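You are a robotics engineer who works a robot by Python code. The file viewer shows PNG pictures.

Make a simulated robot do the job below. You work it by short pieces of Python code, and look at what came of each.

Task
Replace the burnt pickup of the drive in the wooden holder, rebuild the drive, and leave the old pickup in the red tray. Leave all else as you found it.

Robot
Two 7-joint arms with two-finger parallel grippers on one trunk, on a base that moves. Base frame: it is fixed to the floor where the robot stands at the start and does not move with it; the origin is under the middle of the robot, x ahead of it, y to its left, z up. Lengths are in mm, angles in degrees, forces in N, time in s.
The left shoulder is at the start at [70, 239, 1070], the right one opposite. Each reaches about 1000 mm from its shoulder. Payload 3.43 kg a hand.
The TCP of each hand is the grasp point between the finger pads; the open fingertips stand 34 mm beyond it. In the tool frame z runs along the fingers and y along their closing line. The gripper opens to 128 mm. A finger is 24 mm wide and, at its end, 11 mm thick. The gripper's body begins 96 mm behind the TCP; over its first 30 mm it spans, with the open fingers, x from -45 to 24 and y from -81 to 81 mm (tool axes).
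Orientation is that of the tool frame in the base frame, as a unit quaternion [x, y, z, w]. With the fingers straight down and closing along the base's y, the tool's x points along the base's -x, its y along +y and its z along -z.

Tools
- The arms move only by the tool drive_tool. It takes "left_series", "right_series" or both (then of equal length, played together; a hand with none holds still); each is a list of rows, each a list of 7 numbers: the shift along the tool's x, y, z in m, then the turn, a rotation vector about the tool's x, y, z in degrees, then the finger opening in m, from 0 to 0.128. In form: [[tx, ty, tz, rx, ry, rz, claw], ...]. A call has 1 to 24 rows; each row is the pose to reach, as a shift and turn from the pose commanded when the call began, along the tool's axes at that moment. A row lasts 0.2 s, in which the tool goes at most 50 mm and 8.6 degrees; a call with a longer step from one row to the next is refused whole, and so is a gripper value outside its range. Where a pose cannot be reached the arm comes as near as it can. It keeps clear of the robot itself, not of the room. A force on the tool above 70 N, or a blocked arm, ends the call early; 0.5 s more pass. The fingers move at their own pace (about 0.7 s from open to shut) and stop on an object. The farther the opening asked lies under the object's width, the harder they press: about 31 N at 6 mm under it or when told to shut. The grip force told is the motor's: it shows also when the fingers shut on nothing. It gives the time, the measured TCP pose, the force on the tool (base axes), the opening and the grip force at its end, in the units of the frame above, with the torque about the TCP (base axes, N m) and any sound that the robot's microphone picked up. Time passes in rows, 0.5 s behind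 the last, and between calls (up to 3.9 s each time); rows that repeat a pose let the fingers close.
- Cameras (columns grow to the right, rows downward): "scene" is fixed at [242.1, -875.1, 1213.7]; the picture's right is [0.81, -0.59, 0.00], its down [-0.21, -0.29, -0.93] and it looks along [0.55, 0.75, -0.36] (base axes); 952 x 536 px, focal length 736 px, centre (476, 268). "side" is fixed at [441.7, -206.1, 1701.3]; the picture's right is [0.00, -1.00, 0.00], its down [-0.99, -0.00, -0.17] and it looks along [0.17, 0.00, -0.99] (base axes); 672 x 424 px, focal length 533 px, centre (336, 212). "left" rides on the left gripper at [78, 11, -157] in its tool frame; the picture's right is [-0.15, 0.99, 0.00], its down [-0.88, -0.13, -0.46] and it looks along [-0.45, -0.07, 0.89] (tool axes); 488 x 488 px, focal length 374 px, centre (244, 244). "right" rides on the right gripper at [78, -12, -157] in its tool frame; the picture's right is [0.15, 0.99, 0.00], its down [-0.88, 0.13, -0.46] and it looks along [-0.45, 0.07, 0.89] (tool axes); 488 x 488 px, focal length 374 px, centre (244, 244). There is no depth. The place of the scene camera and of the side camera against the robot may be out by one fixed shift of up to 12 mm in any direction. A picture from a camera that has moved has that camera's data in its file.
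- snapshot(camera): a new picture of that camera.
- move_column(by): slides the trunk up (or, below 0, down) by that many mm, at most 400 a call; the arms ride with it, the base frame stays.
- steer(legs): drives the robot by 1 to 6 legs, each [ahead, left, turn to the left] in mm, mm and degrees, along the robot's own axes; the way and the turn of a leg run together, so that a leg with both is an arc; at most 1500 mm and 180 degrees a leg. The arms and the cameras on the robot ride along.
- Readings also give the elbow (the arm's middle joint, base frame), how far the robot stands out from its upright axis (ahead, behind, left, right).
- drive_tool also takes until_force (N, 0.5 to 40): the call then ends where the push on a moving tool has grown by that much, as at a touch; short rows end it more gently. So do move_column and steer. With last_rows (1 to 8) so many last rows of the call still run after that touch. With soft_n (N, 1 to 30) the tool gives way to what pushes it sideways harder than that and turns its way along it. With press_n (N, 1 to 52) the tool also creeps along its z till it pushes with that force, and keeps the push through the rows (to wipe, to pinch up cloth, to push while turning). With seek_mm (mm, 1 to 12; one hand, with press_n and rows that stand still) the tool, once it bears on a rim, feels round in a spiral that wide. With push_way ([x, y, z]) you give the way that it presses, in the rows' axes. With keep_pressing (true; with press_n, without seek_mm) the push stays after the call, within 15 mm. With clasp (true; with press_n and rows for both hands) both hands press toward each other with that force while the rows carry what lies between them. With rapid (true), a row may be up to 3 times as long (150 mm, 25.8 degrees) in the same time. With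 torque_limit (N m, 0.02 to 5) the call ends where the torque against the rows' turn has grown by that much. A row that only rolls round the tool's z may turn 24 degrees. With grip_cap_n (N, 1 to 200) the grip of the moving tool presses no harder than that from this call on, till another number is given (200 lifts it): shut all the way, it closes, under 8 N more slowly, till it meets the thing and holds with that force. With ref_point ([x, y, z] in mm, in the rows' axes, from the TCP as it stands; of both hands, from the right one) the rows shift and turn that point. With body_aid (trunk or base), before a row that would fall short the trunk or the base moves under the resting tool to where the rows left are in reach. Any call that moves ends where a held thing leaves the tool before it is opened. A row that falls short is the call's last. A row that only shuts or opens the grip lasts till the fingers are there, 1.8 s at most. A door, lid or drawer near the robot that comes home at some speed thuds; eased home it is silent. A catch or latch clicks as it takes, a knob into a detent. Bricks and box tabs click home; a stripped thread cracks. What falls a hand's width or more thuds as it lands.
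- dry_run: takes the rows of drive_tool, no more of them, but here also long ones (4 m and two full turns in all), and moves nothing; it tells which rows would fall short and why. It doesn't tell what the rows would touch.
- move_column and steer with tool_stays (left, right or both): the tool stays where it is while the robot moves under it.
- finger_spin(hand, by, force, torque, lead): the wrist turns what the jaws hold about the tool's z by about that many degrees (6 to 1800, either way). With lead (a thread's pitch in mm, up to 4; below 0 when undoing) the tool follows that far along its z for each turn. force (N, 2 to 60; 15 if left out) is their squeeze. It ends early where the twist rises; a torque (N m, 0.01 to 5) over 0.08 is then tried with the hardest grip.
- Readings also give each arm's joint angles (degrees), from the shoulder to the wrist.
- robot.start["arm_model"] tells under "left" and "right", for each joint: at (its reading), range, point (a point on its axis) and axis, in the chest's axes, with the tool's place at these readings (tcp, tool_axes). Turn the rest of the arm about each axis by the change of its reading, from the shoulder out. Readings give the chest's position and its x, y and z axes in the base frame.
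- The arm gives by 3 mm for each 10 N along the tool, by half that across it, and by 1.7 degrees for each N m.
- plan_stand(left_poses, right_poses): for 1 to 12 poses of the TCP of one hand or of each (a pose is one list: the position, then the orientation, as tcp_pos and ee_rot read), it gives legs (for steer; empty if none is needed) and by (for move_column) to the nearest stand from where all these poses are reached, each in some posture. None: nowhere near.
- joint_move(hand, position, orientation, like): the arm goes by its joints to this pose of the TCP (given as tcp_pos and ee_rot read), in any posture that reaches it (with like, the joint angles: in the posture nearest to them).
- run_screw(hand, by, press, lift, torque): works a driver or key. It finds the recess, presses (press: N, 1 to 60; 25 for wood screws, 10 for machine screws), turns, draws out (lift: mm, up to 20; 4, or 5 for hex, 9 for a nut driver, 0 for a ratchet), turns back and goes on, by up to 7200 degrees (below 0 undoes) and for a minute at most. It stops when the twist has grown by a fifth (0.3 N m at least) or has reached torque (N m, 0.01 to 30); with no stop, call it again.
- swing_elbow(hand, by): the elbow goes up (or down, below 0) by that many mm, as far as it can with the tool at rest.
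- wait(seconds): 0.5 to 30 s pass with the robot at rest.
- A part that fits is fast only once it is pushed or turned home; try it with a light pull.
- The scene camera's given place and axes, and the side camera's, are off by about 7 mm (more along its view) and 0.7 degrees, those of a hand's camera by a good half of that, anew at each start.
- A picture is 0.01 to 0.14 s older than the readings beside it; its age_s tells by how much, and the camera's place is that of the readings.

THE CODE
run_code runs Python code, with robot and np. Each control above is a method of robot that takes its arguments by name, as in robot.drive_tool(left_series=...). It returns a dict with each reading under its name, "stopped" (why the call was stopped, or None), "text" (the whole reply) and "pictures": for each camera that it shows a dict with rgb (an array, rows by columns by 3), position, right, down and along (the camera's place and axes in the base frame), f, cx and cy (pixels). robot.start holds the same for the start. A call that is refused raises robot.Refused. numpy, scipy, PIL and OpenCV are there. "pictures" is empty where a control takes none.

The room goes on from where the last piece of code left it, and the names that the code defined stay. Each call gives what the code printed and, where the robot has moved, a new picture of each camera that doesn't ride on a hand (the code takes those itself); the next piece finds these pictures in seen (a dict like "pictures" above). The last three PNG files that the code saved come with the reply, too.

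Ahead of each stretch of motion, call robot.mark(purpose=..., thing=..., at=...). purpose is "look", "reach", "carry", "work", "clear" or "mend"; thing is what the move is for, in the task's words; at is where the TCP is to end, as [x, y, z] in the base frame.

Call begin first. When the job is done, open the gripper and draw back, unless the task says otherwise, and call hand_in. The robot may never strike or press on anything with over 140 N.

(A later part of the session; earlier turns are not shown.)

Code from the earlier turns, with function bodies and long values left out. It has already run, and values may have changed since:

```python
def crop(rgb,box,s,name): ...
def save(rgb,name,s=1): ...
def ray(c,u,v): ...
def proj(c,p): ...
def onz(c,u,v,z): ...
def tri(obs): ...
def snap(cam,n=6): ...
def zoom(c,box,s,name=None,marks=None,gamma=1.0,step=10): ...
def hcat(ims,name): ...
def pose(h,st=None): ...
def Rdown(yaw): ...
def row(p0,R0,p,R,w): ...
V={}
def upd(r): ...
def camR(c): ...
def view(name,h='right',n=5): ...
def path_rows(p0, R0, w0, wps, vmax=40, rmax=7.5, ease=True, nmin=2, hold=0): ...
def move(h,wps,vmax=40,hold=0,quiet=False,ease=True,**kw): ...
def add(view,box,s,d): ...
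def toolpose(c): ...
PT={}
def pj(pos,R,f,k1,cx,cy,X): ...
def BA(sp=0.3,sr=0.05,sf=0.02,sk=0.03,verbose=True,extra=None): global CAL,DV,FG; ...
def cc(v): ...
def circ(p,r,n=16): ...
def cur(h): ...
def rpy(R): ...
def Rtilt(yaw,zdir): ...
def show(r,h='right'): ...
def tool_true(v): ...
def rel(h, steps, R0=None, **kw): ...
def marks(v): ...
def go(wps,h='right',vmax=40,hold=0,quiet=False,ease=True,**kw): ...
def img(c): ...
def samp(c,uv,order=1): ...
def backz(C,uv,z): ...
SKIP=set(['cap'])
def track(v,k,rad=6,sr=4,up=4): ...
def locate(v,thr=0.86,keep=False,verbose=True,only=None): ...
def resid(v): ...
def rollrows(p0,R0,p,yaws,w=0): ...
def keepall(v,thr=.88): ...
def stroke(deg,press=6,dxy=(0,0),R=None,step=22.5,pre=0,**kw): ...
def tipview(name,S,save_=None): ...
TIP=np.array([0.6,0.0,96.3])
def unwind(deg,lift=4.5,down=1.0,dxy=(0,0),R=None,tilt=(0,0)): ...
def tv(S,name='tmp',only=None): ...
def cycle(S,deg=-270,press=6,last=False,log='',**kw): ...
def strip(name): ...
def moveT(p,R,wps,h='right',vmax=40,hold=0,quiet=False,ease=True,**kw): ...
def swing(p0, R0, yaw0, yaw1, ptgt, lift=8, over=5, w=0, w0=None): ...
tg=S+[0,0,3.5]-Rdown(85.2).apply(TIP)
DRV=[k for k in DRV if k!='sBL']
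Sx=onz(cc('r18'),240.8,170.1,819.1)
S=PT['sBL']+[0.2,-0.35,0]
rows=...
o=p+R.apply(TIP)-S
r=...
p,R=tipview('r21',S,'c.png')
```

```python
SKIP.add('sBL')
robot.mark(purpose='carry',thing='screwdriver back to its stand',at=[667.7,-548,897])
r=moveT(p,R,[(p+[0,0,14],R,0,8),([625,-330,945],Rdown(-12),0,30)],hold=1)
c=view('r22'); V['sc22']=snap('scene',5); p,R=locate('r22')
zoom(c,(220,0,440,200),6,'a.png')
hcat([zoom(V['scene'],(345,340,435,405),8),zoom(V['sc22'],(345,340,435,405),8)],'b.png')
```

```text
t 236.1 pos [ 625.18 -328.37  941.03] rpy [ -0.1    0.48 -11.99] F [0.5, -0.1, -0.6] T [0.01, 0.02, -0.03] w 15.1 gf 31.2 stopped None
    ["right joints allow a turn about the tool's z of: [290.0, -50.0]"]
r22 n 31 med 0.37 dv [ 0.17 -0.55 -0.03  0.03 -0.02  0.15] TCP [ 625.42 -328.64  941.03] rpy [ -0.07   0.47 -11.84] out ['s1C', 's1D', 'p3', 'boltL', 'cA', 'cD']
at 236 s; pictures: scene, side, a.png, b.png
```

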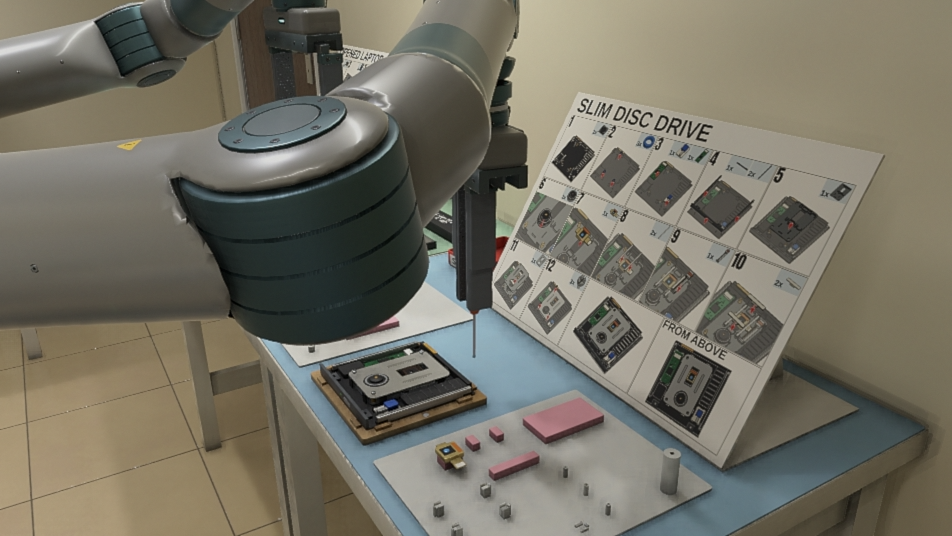

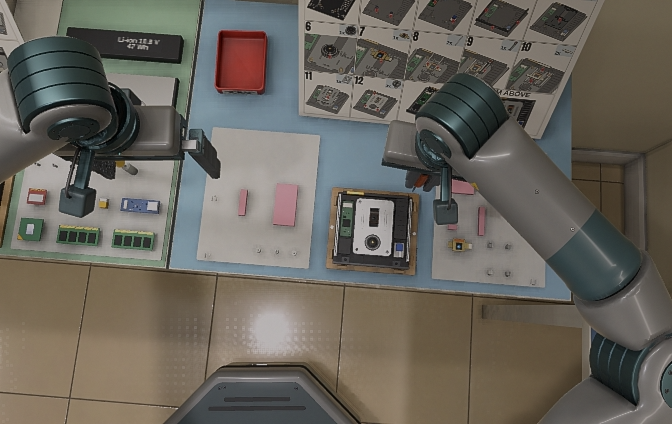

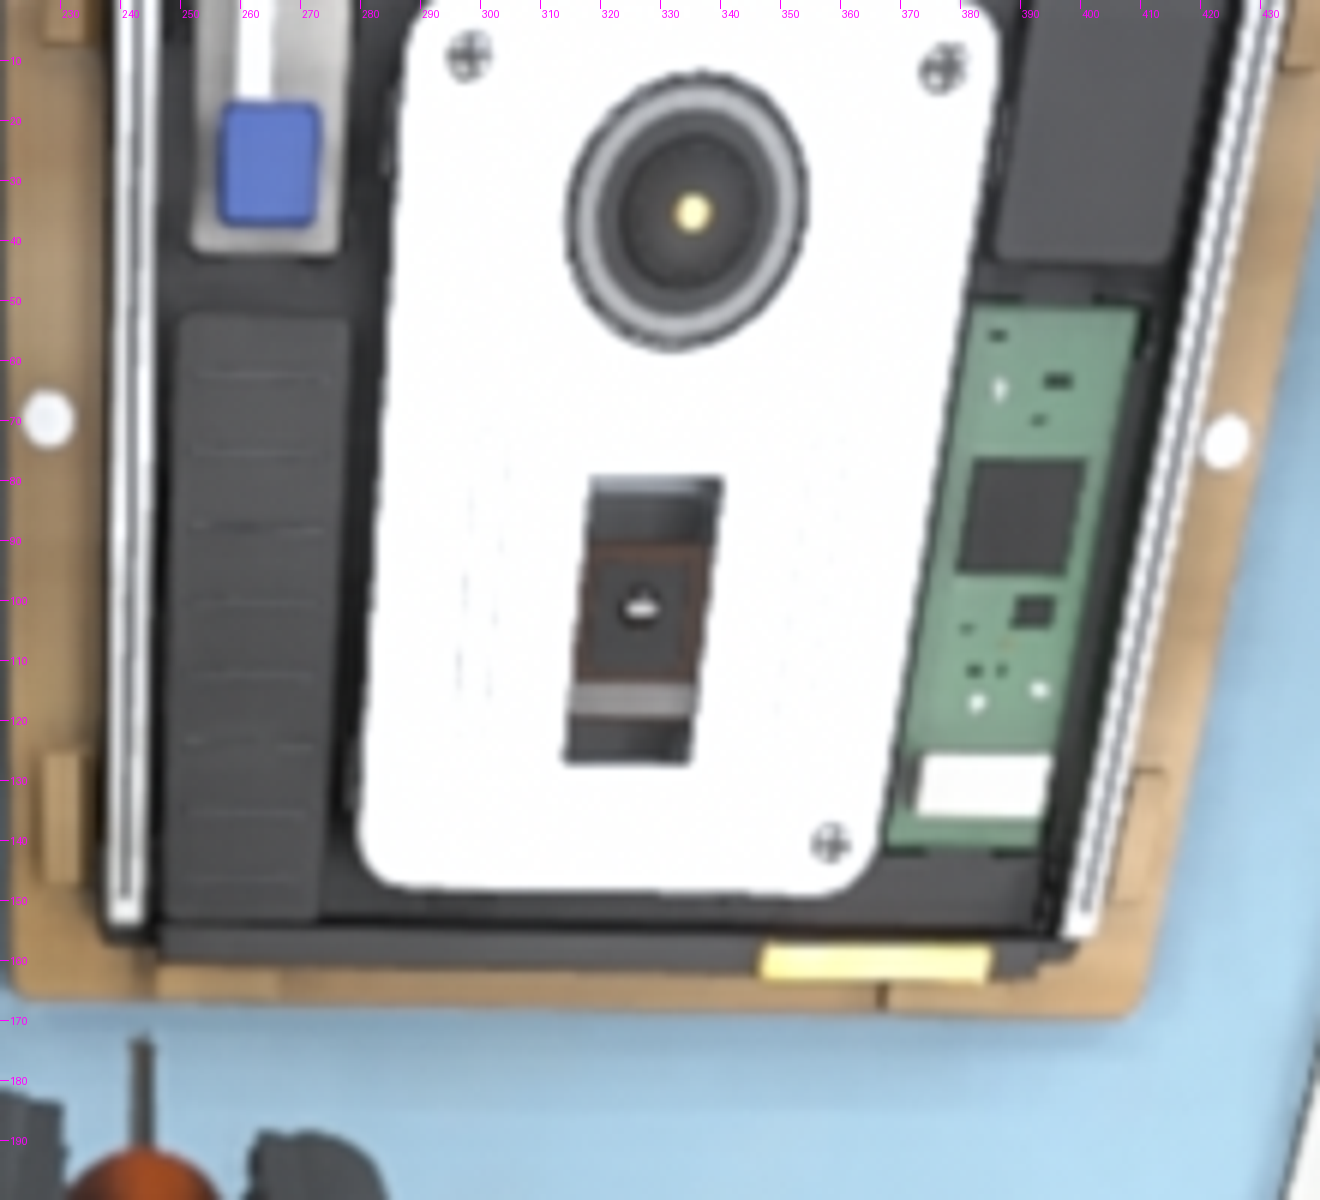

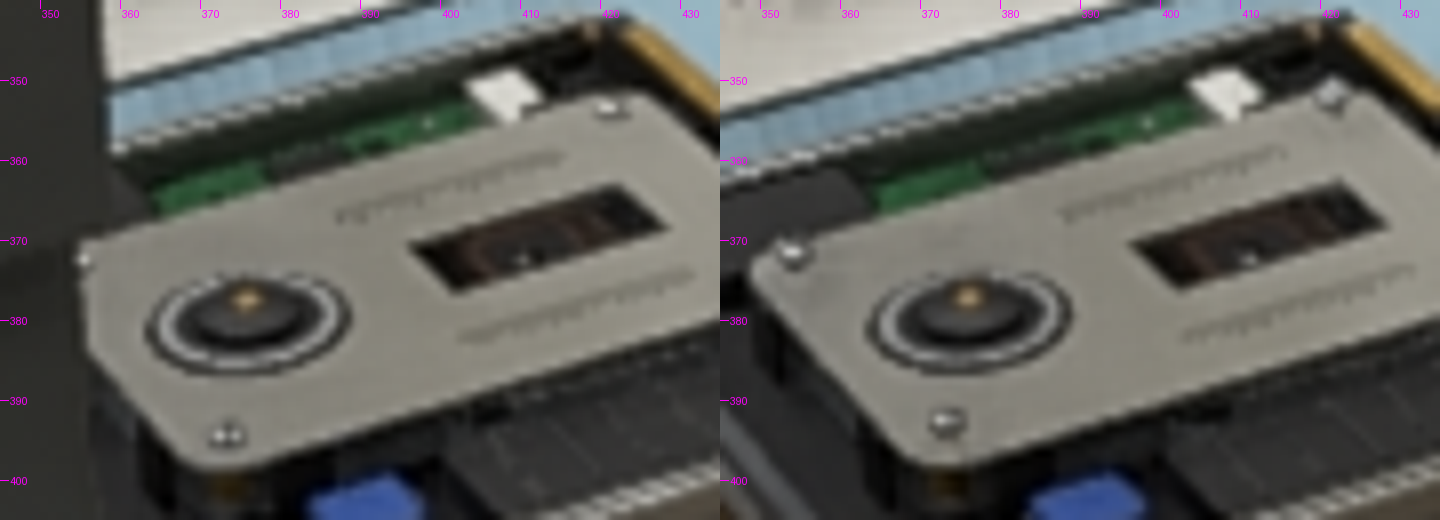

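```python
MAT=[k for k in PT if k[0] in 'blspm' and k not in('boltR','boltL','spin','sFR','sFL','sBL','pB')]+['hole']
print(MAT)
R1=Rdown(-15); tg=PT['hole']+[0,0,4.5]-R1.apply(TIP)
r=moveT(p,R,[(tg+[-3,12,8],R1,0,38),(tg,R1,0,7)],hold=1)
c=view('r23'); p,R=locate('r23',only=[k for k in MAT if k!='hole']); t=p+R.apply(TIP); print(t-PT['hole'])
s=snap('scene',3); u=proj(cc('scene'),PT['hole'])
hcat([zoom(c,(224,152,264,192),16,marks=[proj(cc('r23'),PT['hole']),proj(cc('r23'),t)]),zoom(s,(u[0]-20,u[1]-24,u[0]+20,u[1]+16),16,marks=[u,proj(cc('scene'),t)])],'a.png')
```

```text
['bA', 'bB', 'bC', 'bD', 'lA', 'lB', 'lC', 'lD', 's1A', 's1B', 's1C', 's1D', 's2A', 's2B', 's2C', 's2D', 'lens', 'p3', 'p2', 'p1', 'mA', 'mB', 'mD', 'mC', 'hole']
t 238.4 pos [ 666.92 -550.07  942.46] rpy [  0.12  -0.17 -15.06] F [0.2, -0.4, -0.4] T [-0.01, 0.0, -0.02] w 15.1 gf 30.9 stopped None
    ["right joints allow a turn about the tool's z of: [320.0, -10.0]"]
r23 n 13 med 0.33 dv [ 0.29  0.62 -0.22  0.01 -0.02  0.02] TCP [ 667.25 -549.39  942.26] rpy [  0.14  -0.18 -15.04] out []
[-0.68 -1.02  6.81]
at 238 s; pictures: scene, side, a.png
```

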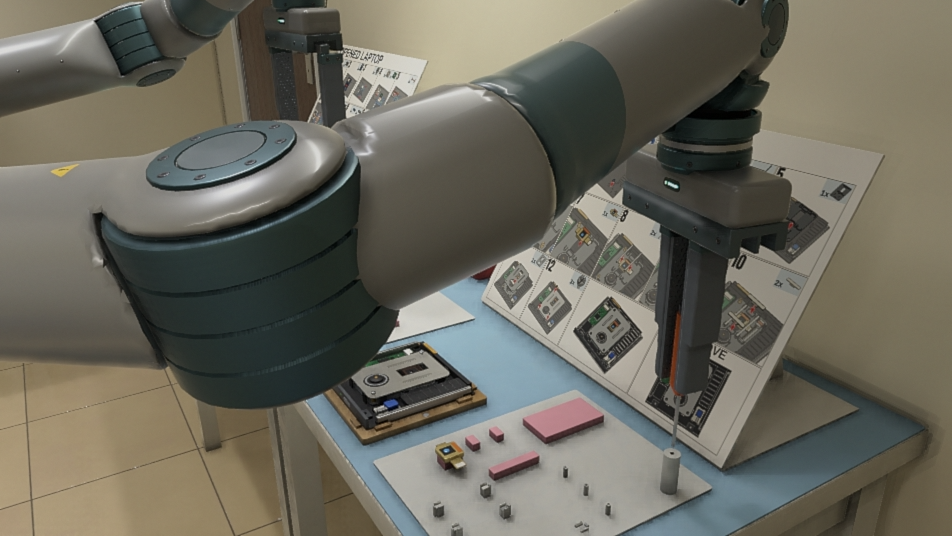

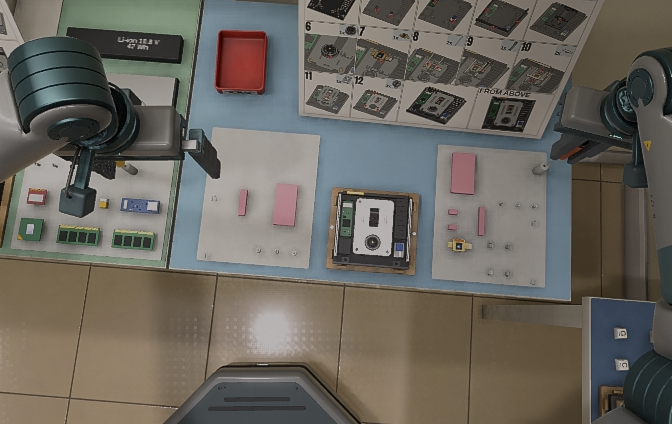

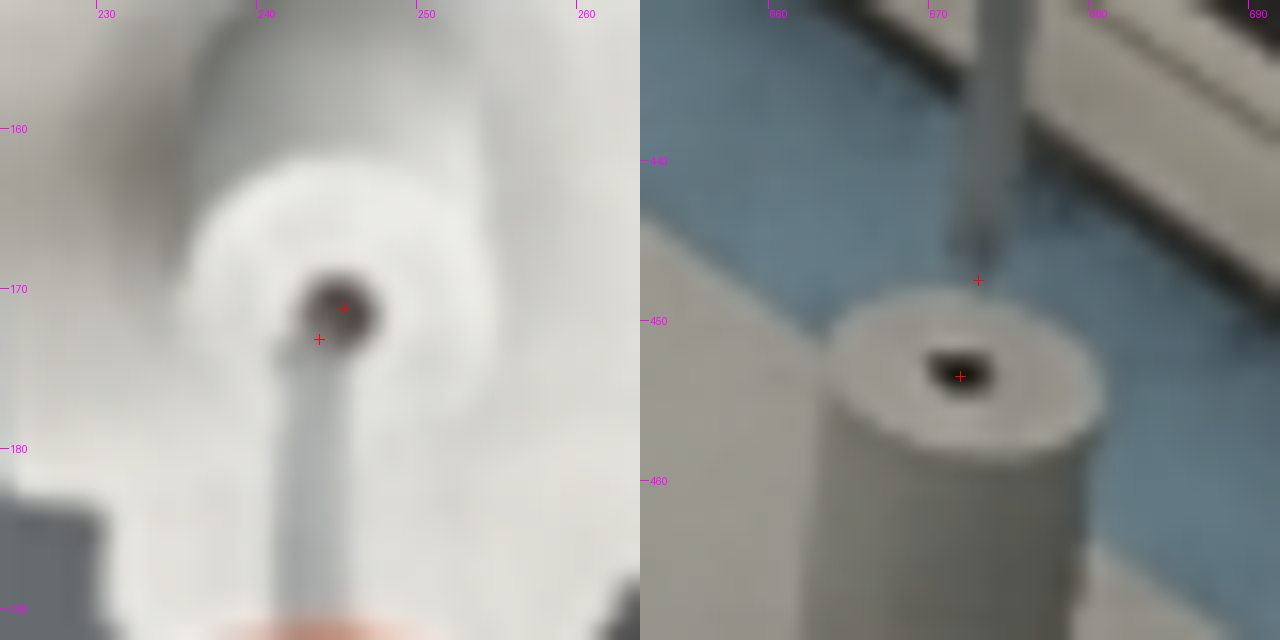

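```python
TIP=np.array([0.4,-0.25,96.3])
H=onz(cc('r23'),245.2,171.5,839.15); o=p+R.apply(TIP)-H; print(H,o)
d=np.array([-o[0],-o[1],-5.2])
r=rel('right',[(d*[1,1,.5],0),(d,0),(d,0)],R0=R)
c=view('r24'); p,R=locate('r24',only=[k for k in MAT if k!='hole']); t=p+R.apply(TIP); print(t-H)
s=snap('scene',3); u=proj(cc('scene'),PT['hole'])
hcat([zoom(c,(224,152,264,192),16,marks=[proj(cc('r24'),H),proj(cc('r24'),t)]),zoom(s,(u[0]-20,u[1]-24,u[0]+20,u[1]+16),16,marks=[u,proj(cc('scene'),t)])],'a.png')
```

```text
[ 667.85 -548.3   839.15] [-0.7  -1.08  6.81]
t 239.4 pos [ 668.26 -548.67  938.12] rpy [  0.17  -0.21 -15.06] F [-0.1, 0.3, -0.1] T [-0.03, 0.04, 0.02] w 15.1 gf 30.1 stopped None
    ["right joints allow a turn about the tool's z of: [320.0, -10.0]"]
r24 n 13 med 0.25 dv [ 0.16  0.11 -0.47 -0.01 -0.01  0.03] TCP [ 668.46 -548.54  937.67] rpy [  0.16  -0.23 -15.03] out []
[ 0.59 -0.21  2.22]
at 239 s; pictures: scene, side, a.png
```

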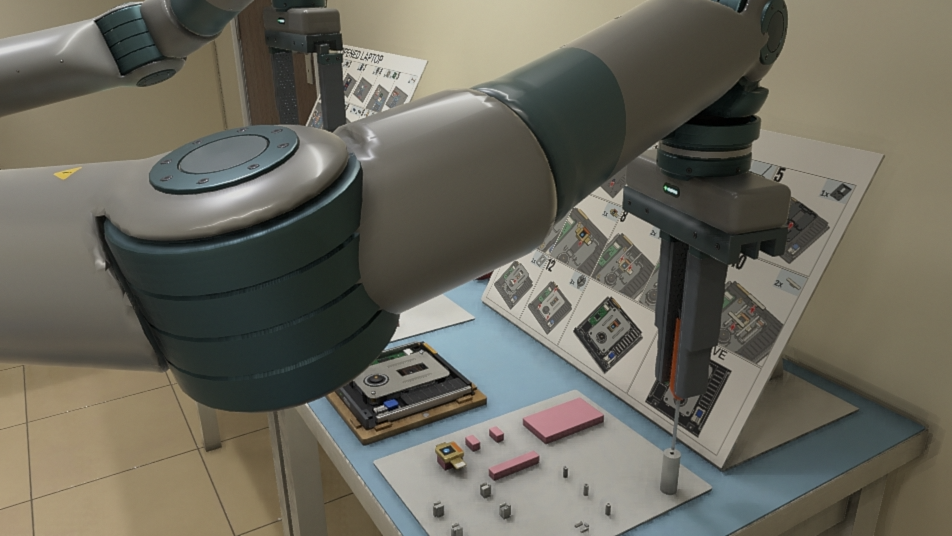

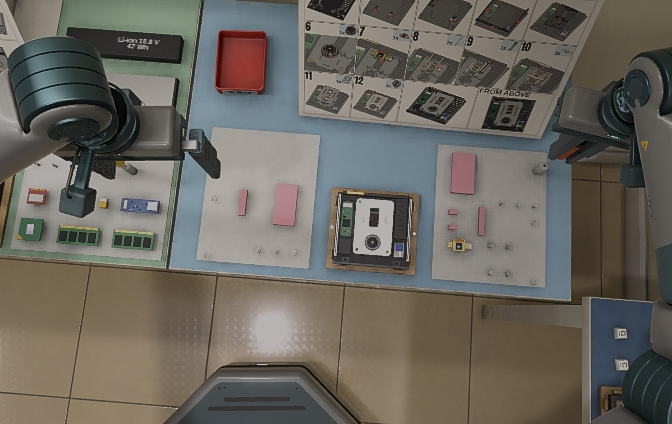

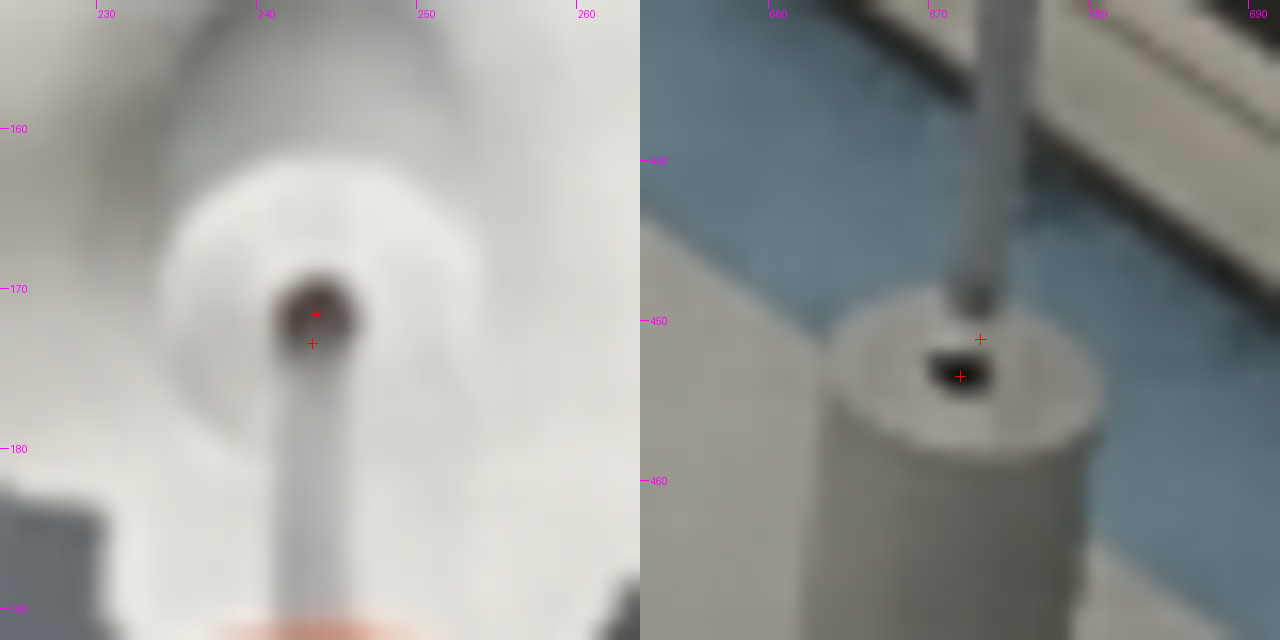

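```python
dx,dy=-0.55,0.2
steps=[([dx,dy,-0.3],0),([dx,dy,-1.5],0),([dx,dy,-3.5],0),([dx,dy,-7],0)]+[([dx,dy,-z],0) for z in(12,17,22,27,32,36,39,40.5,41.5)]
r=rel('right',steps,R0=R,until_force=5)
c=view('r25'); p,R=locate('r25',only=[k for k in MAT if k!='hole']); t=p+R.apply(TIP); print(t-H)
```

```text
t 241.0 pos [ 667.93 -549.51  931.76] rpy [  0.18  -0.16 -15.08] F [0.0, -0.4, -0.5] T [-0.02, 0.0, 0.0] w 15.1 gf 31.2 stopped stopped in row 6 (right hand): the force on the tool changed by as much as was asked; the commanded pose now lies on the row's line, as far along as the tool got
    ["right joints allow a turn about the tool's z of: [320.0, -10.0]", "stopped in row 6 (right hand): the force on the tool changed by as much as was asked; the commanded pose now lies on the row's line, as far along as the tool got"]
r25 n 13 med 0.24 dv [ 0.16  0.56  0.53  0.03 -0.02  0.04] TCP [ 668.14 -548.83  932.3 ] rpy [  0.22  -0.17 -15.04] out []
[ 0.2  -0.39 -3.15]
at 241 s; pictures: scene, side
```

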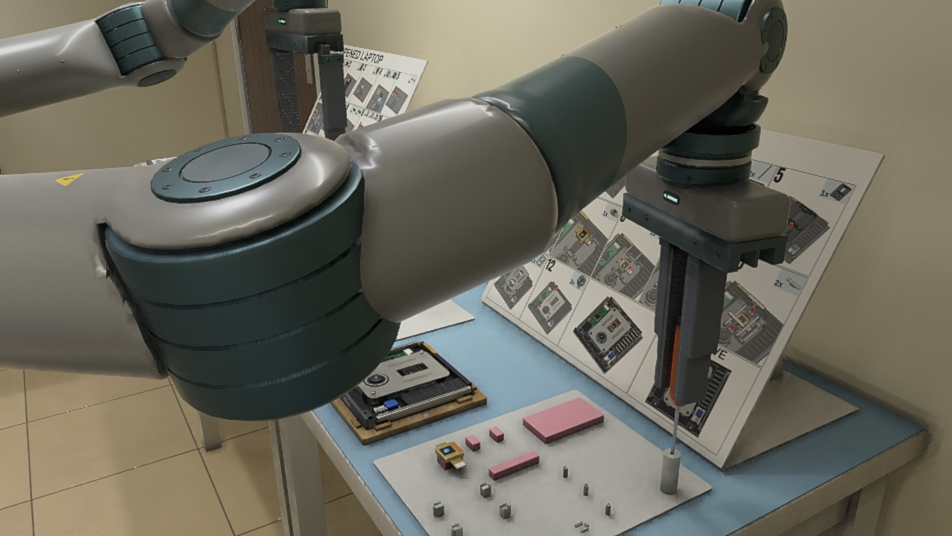

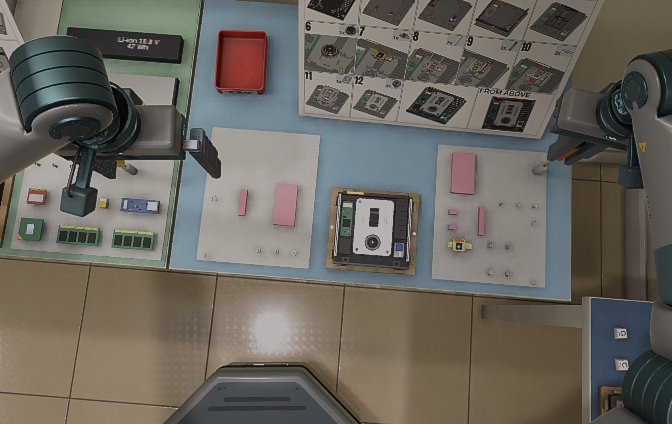

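```python
s=snap('scene',3); u=proj(cc('scene'),PT['hole'])
hcat([zoom(c,(224,152,264,192),16,marks=[proj(cc('r25'),H),proj(cc('r25'),t)]),zoom(s,(u[0]-20,u[1]-24,u[0]+20,u[1]+16),16,marks=[u,proj(cc('scene'),t)])],'a.png')
hcat([zoom(V[v],(215,160,275,300),6,gamma=.8) for v in('r5','r24','r25')],'b.png')
```

```text
at 241 s; pictures: a.png, b.png
```

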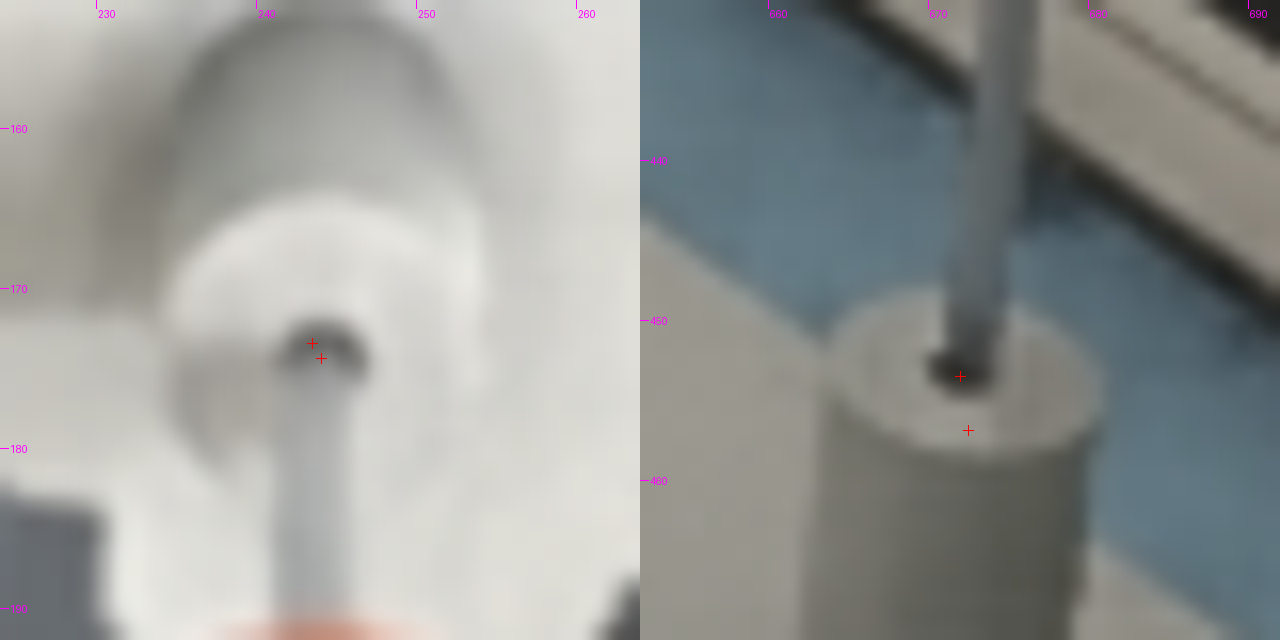

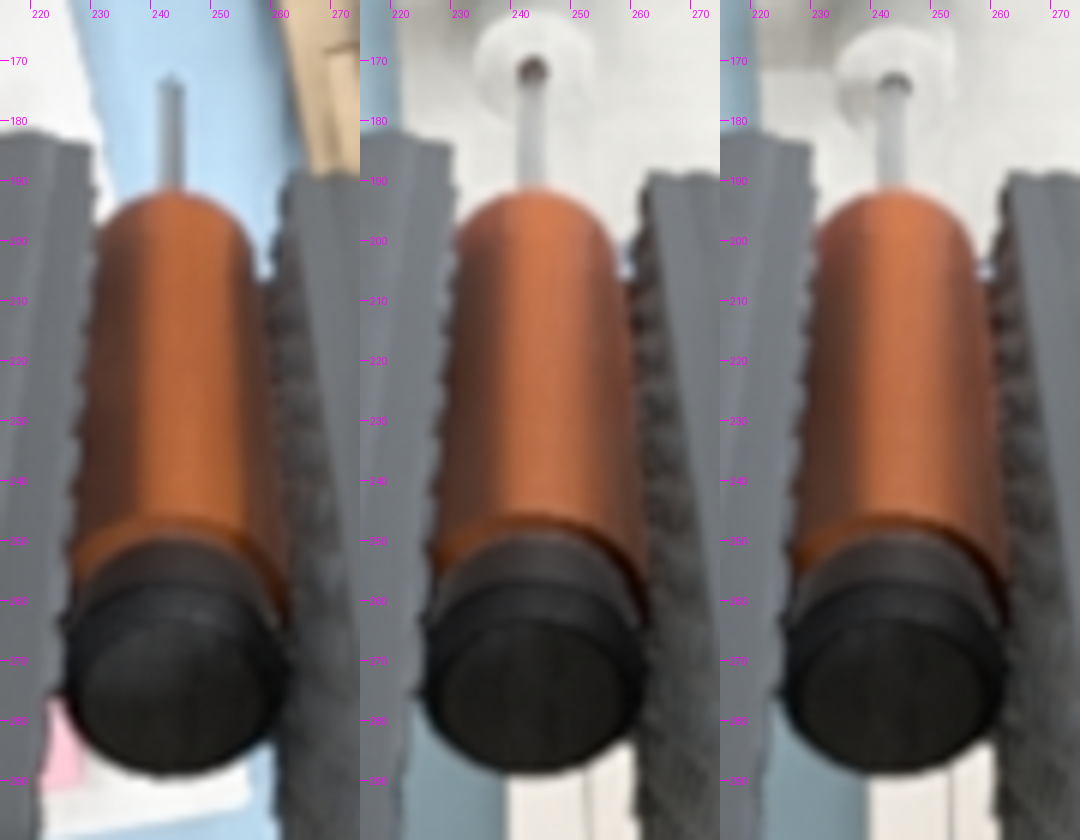

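```python
dx,dy=-0.1,0.55
steps=[([dx,dy,0.2],0),([dx,dy,0.0],0),([dx,dy,-1],0),([dx,dy,-3],0)]+[([dx,dy,-z],0) for z in(7,12,17,22,27,31,33.5,35,36)]
r=rel('right',steps,R0=R,until_force=6)
c=view('r26'); p,R=locate('r26',only=[k for k in MAT if k!='hole']); t=p+R.apply(TIP); print(t-H)
```

```text
t 243.9 pos [ 667.48 -547.55  897.65] rpy [  0.13  -0.45 -14.99] F [1.3, -0.9, 0.6] T [-0.05, -0.1, -0.03] w 15.1 gf 31.3 stopped None
    ["right joints allow a turn about the tool's z of: [320.0, -10.0]"]
r26 n 10 med 0.33 dv [ 0.22 -0.08 -0.2  -0.    0.01 -0.06] TCP [ 667.65 -547.72  897.43] rpy [  0.12  -0.44 -15.05] out ['s2A', 's2D']
[  0.13   0.45 -38.02]
at 244 s; pictures: scene, side
```

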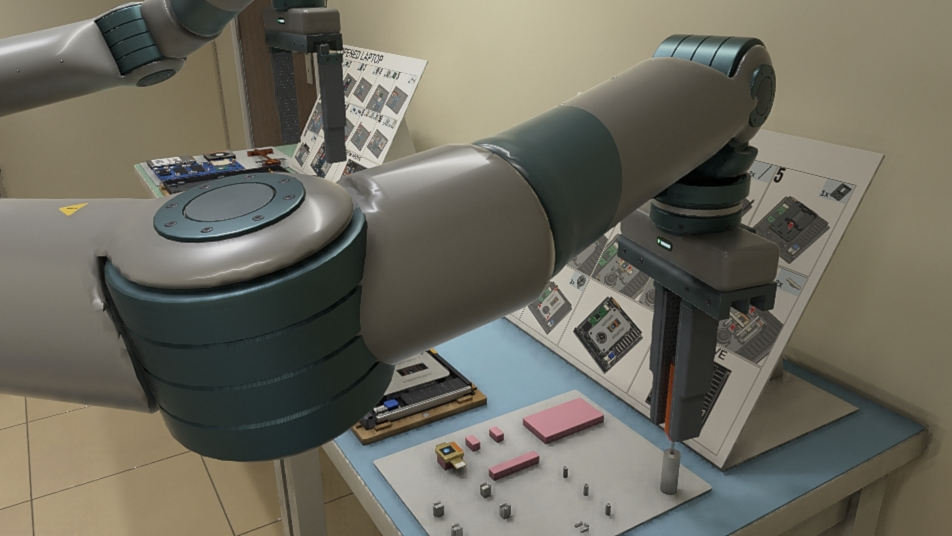

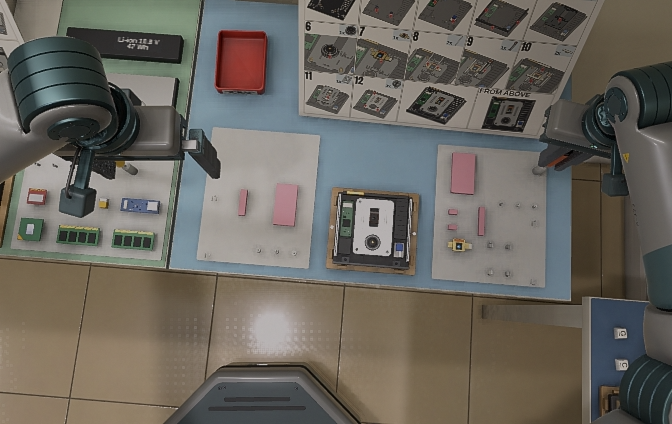

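```python
robot.mark(purpose='clear',thing='screwdriver',at=[630,-538,900])
r=rel('right',[([0,0,-0.5],0),([0,0,-0.7],34)],R0=R)
YD=np.degrees(np.arctan2(*(PT['sBL']-PT['sFL'])[[1,0]])); print(YD)
CC=(PT['sFR']+PT['sBL'])/2; print(CC)
robot.mark(purpose='reach',thing='cover',at=[CC[0],CC[1],850])
back=p+R.apply([36,0,0])
r=moveT(p,R,[(back,R,36,18),(back+[-18,30,6],R,45,30),([CC[0],CC[1]-8,880],Rdown(YD),78),([CC[0],CC[1],864],Rdown(YD),78,8)],hold=1)
c=view('r27'); V['sc27']=snap('scene',4); p,R=locate('r27',only=DRV)
save(c['rgb'],'a.png',2.5)
zoom(c,(150,60,370,290),6,'b.png',gamma=.6)
zoom(V['sc27'],(340,330,490,440),8,'c.png',gamma=.6)
```

```text
t 244.6 pos [ 667.5  -548.29  895.5 ] rpy [  0.19  -0.34 -15.13] F [-0.7, -0.6, -0.6] T [0.0, 0.02, -0.01] w 34.3 gf 0.0 stopped None
    ["right joints allow a turn about the tool's z of: [320.0, -10.0]"]
-4.783618518227904
[ 570.27 -266.98  819.12]
t 247.6 pos [ 571.05 -267.73  865.65] rpy [-0.17  0.23 -4.93] F [-0.4, -0.5, 0.5] T [0.01, 0.01, -0.01] w 78.3 gf 0.1 stopped None
    ["right joints allow a turn about the tool's z of: [280.0, -50.0]"]
r27 n 11 med 0.44 dv [-1.13 -0.18  0.11 -0.    0.01  0.04] TCP [ 569.89 -267.86  865.75] rpy [-0.18  0.24 -4.88] out ['wD', 'kB']
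at 248 s; pictures: scene, side, a.png, b.png, c.png
```

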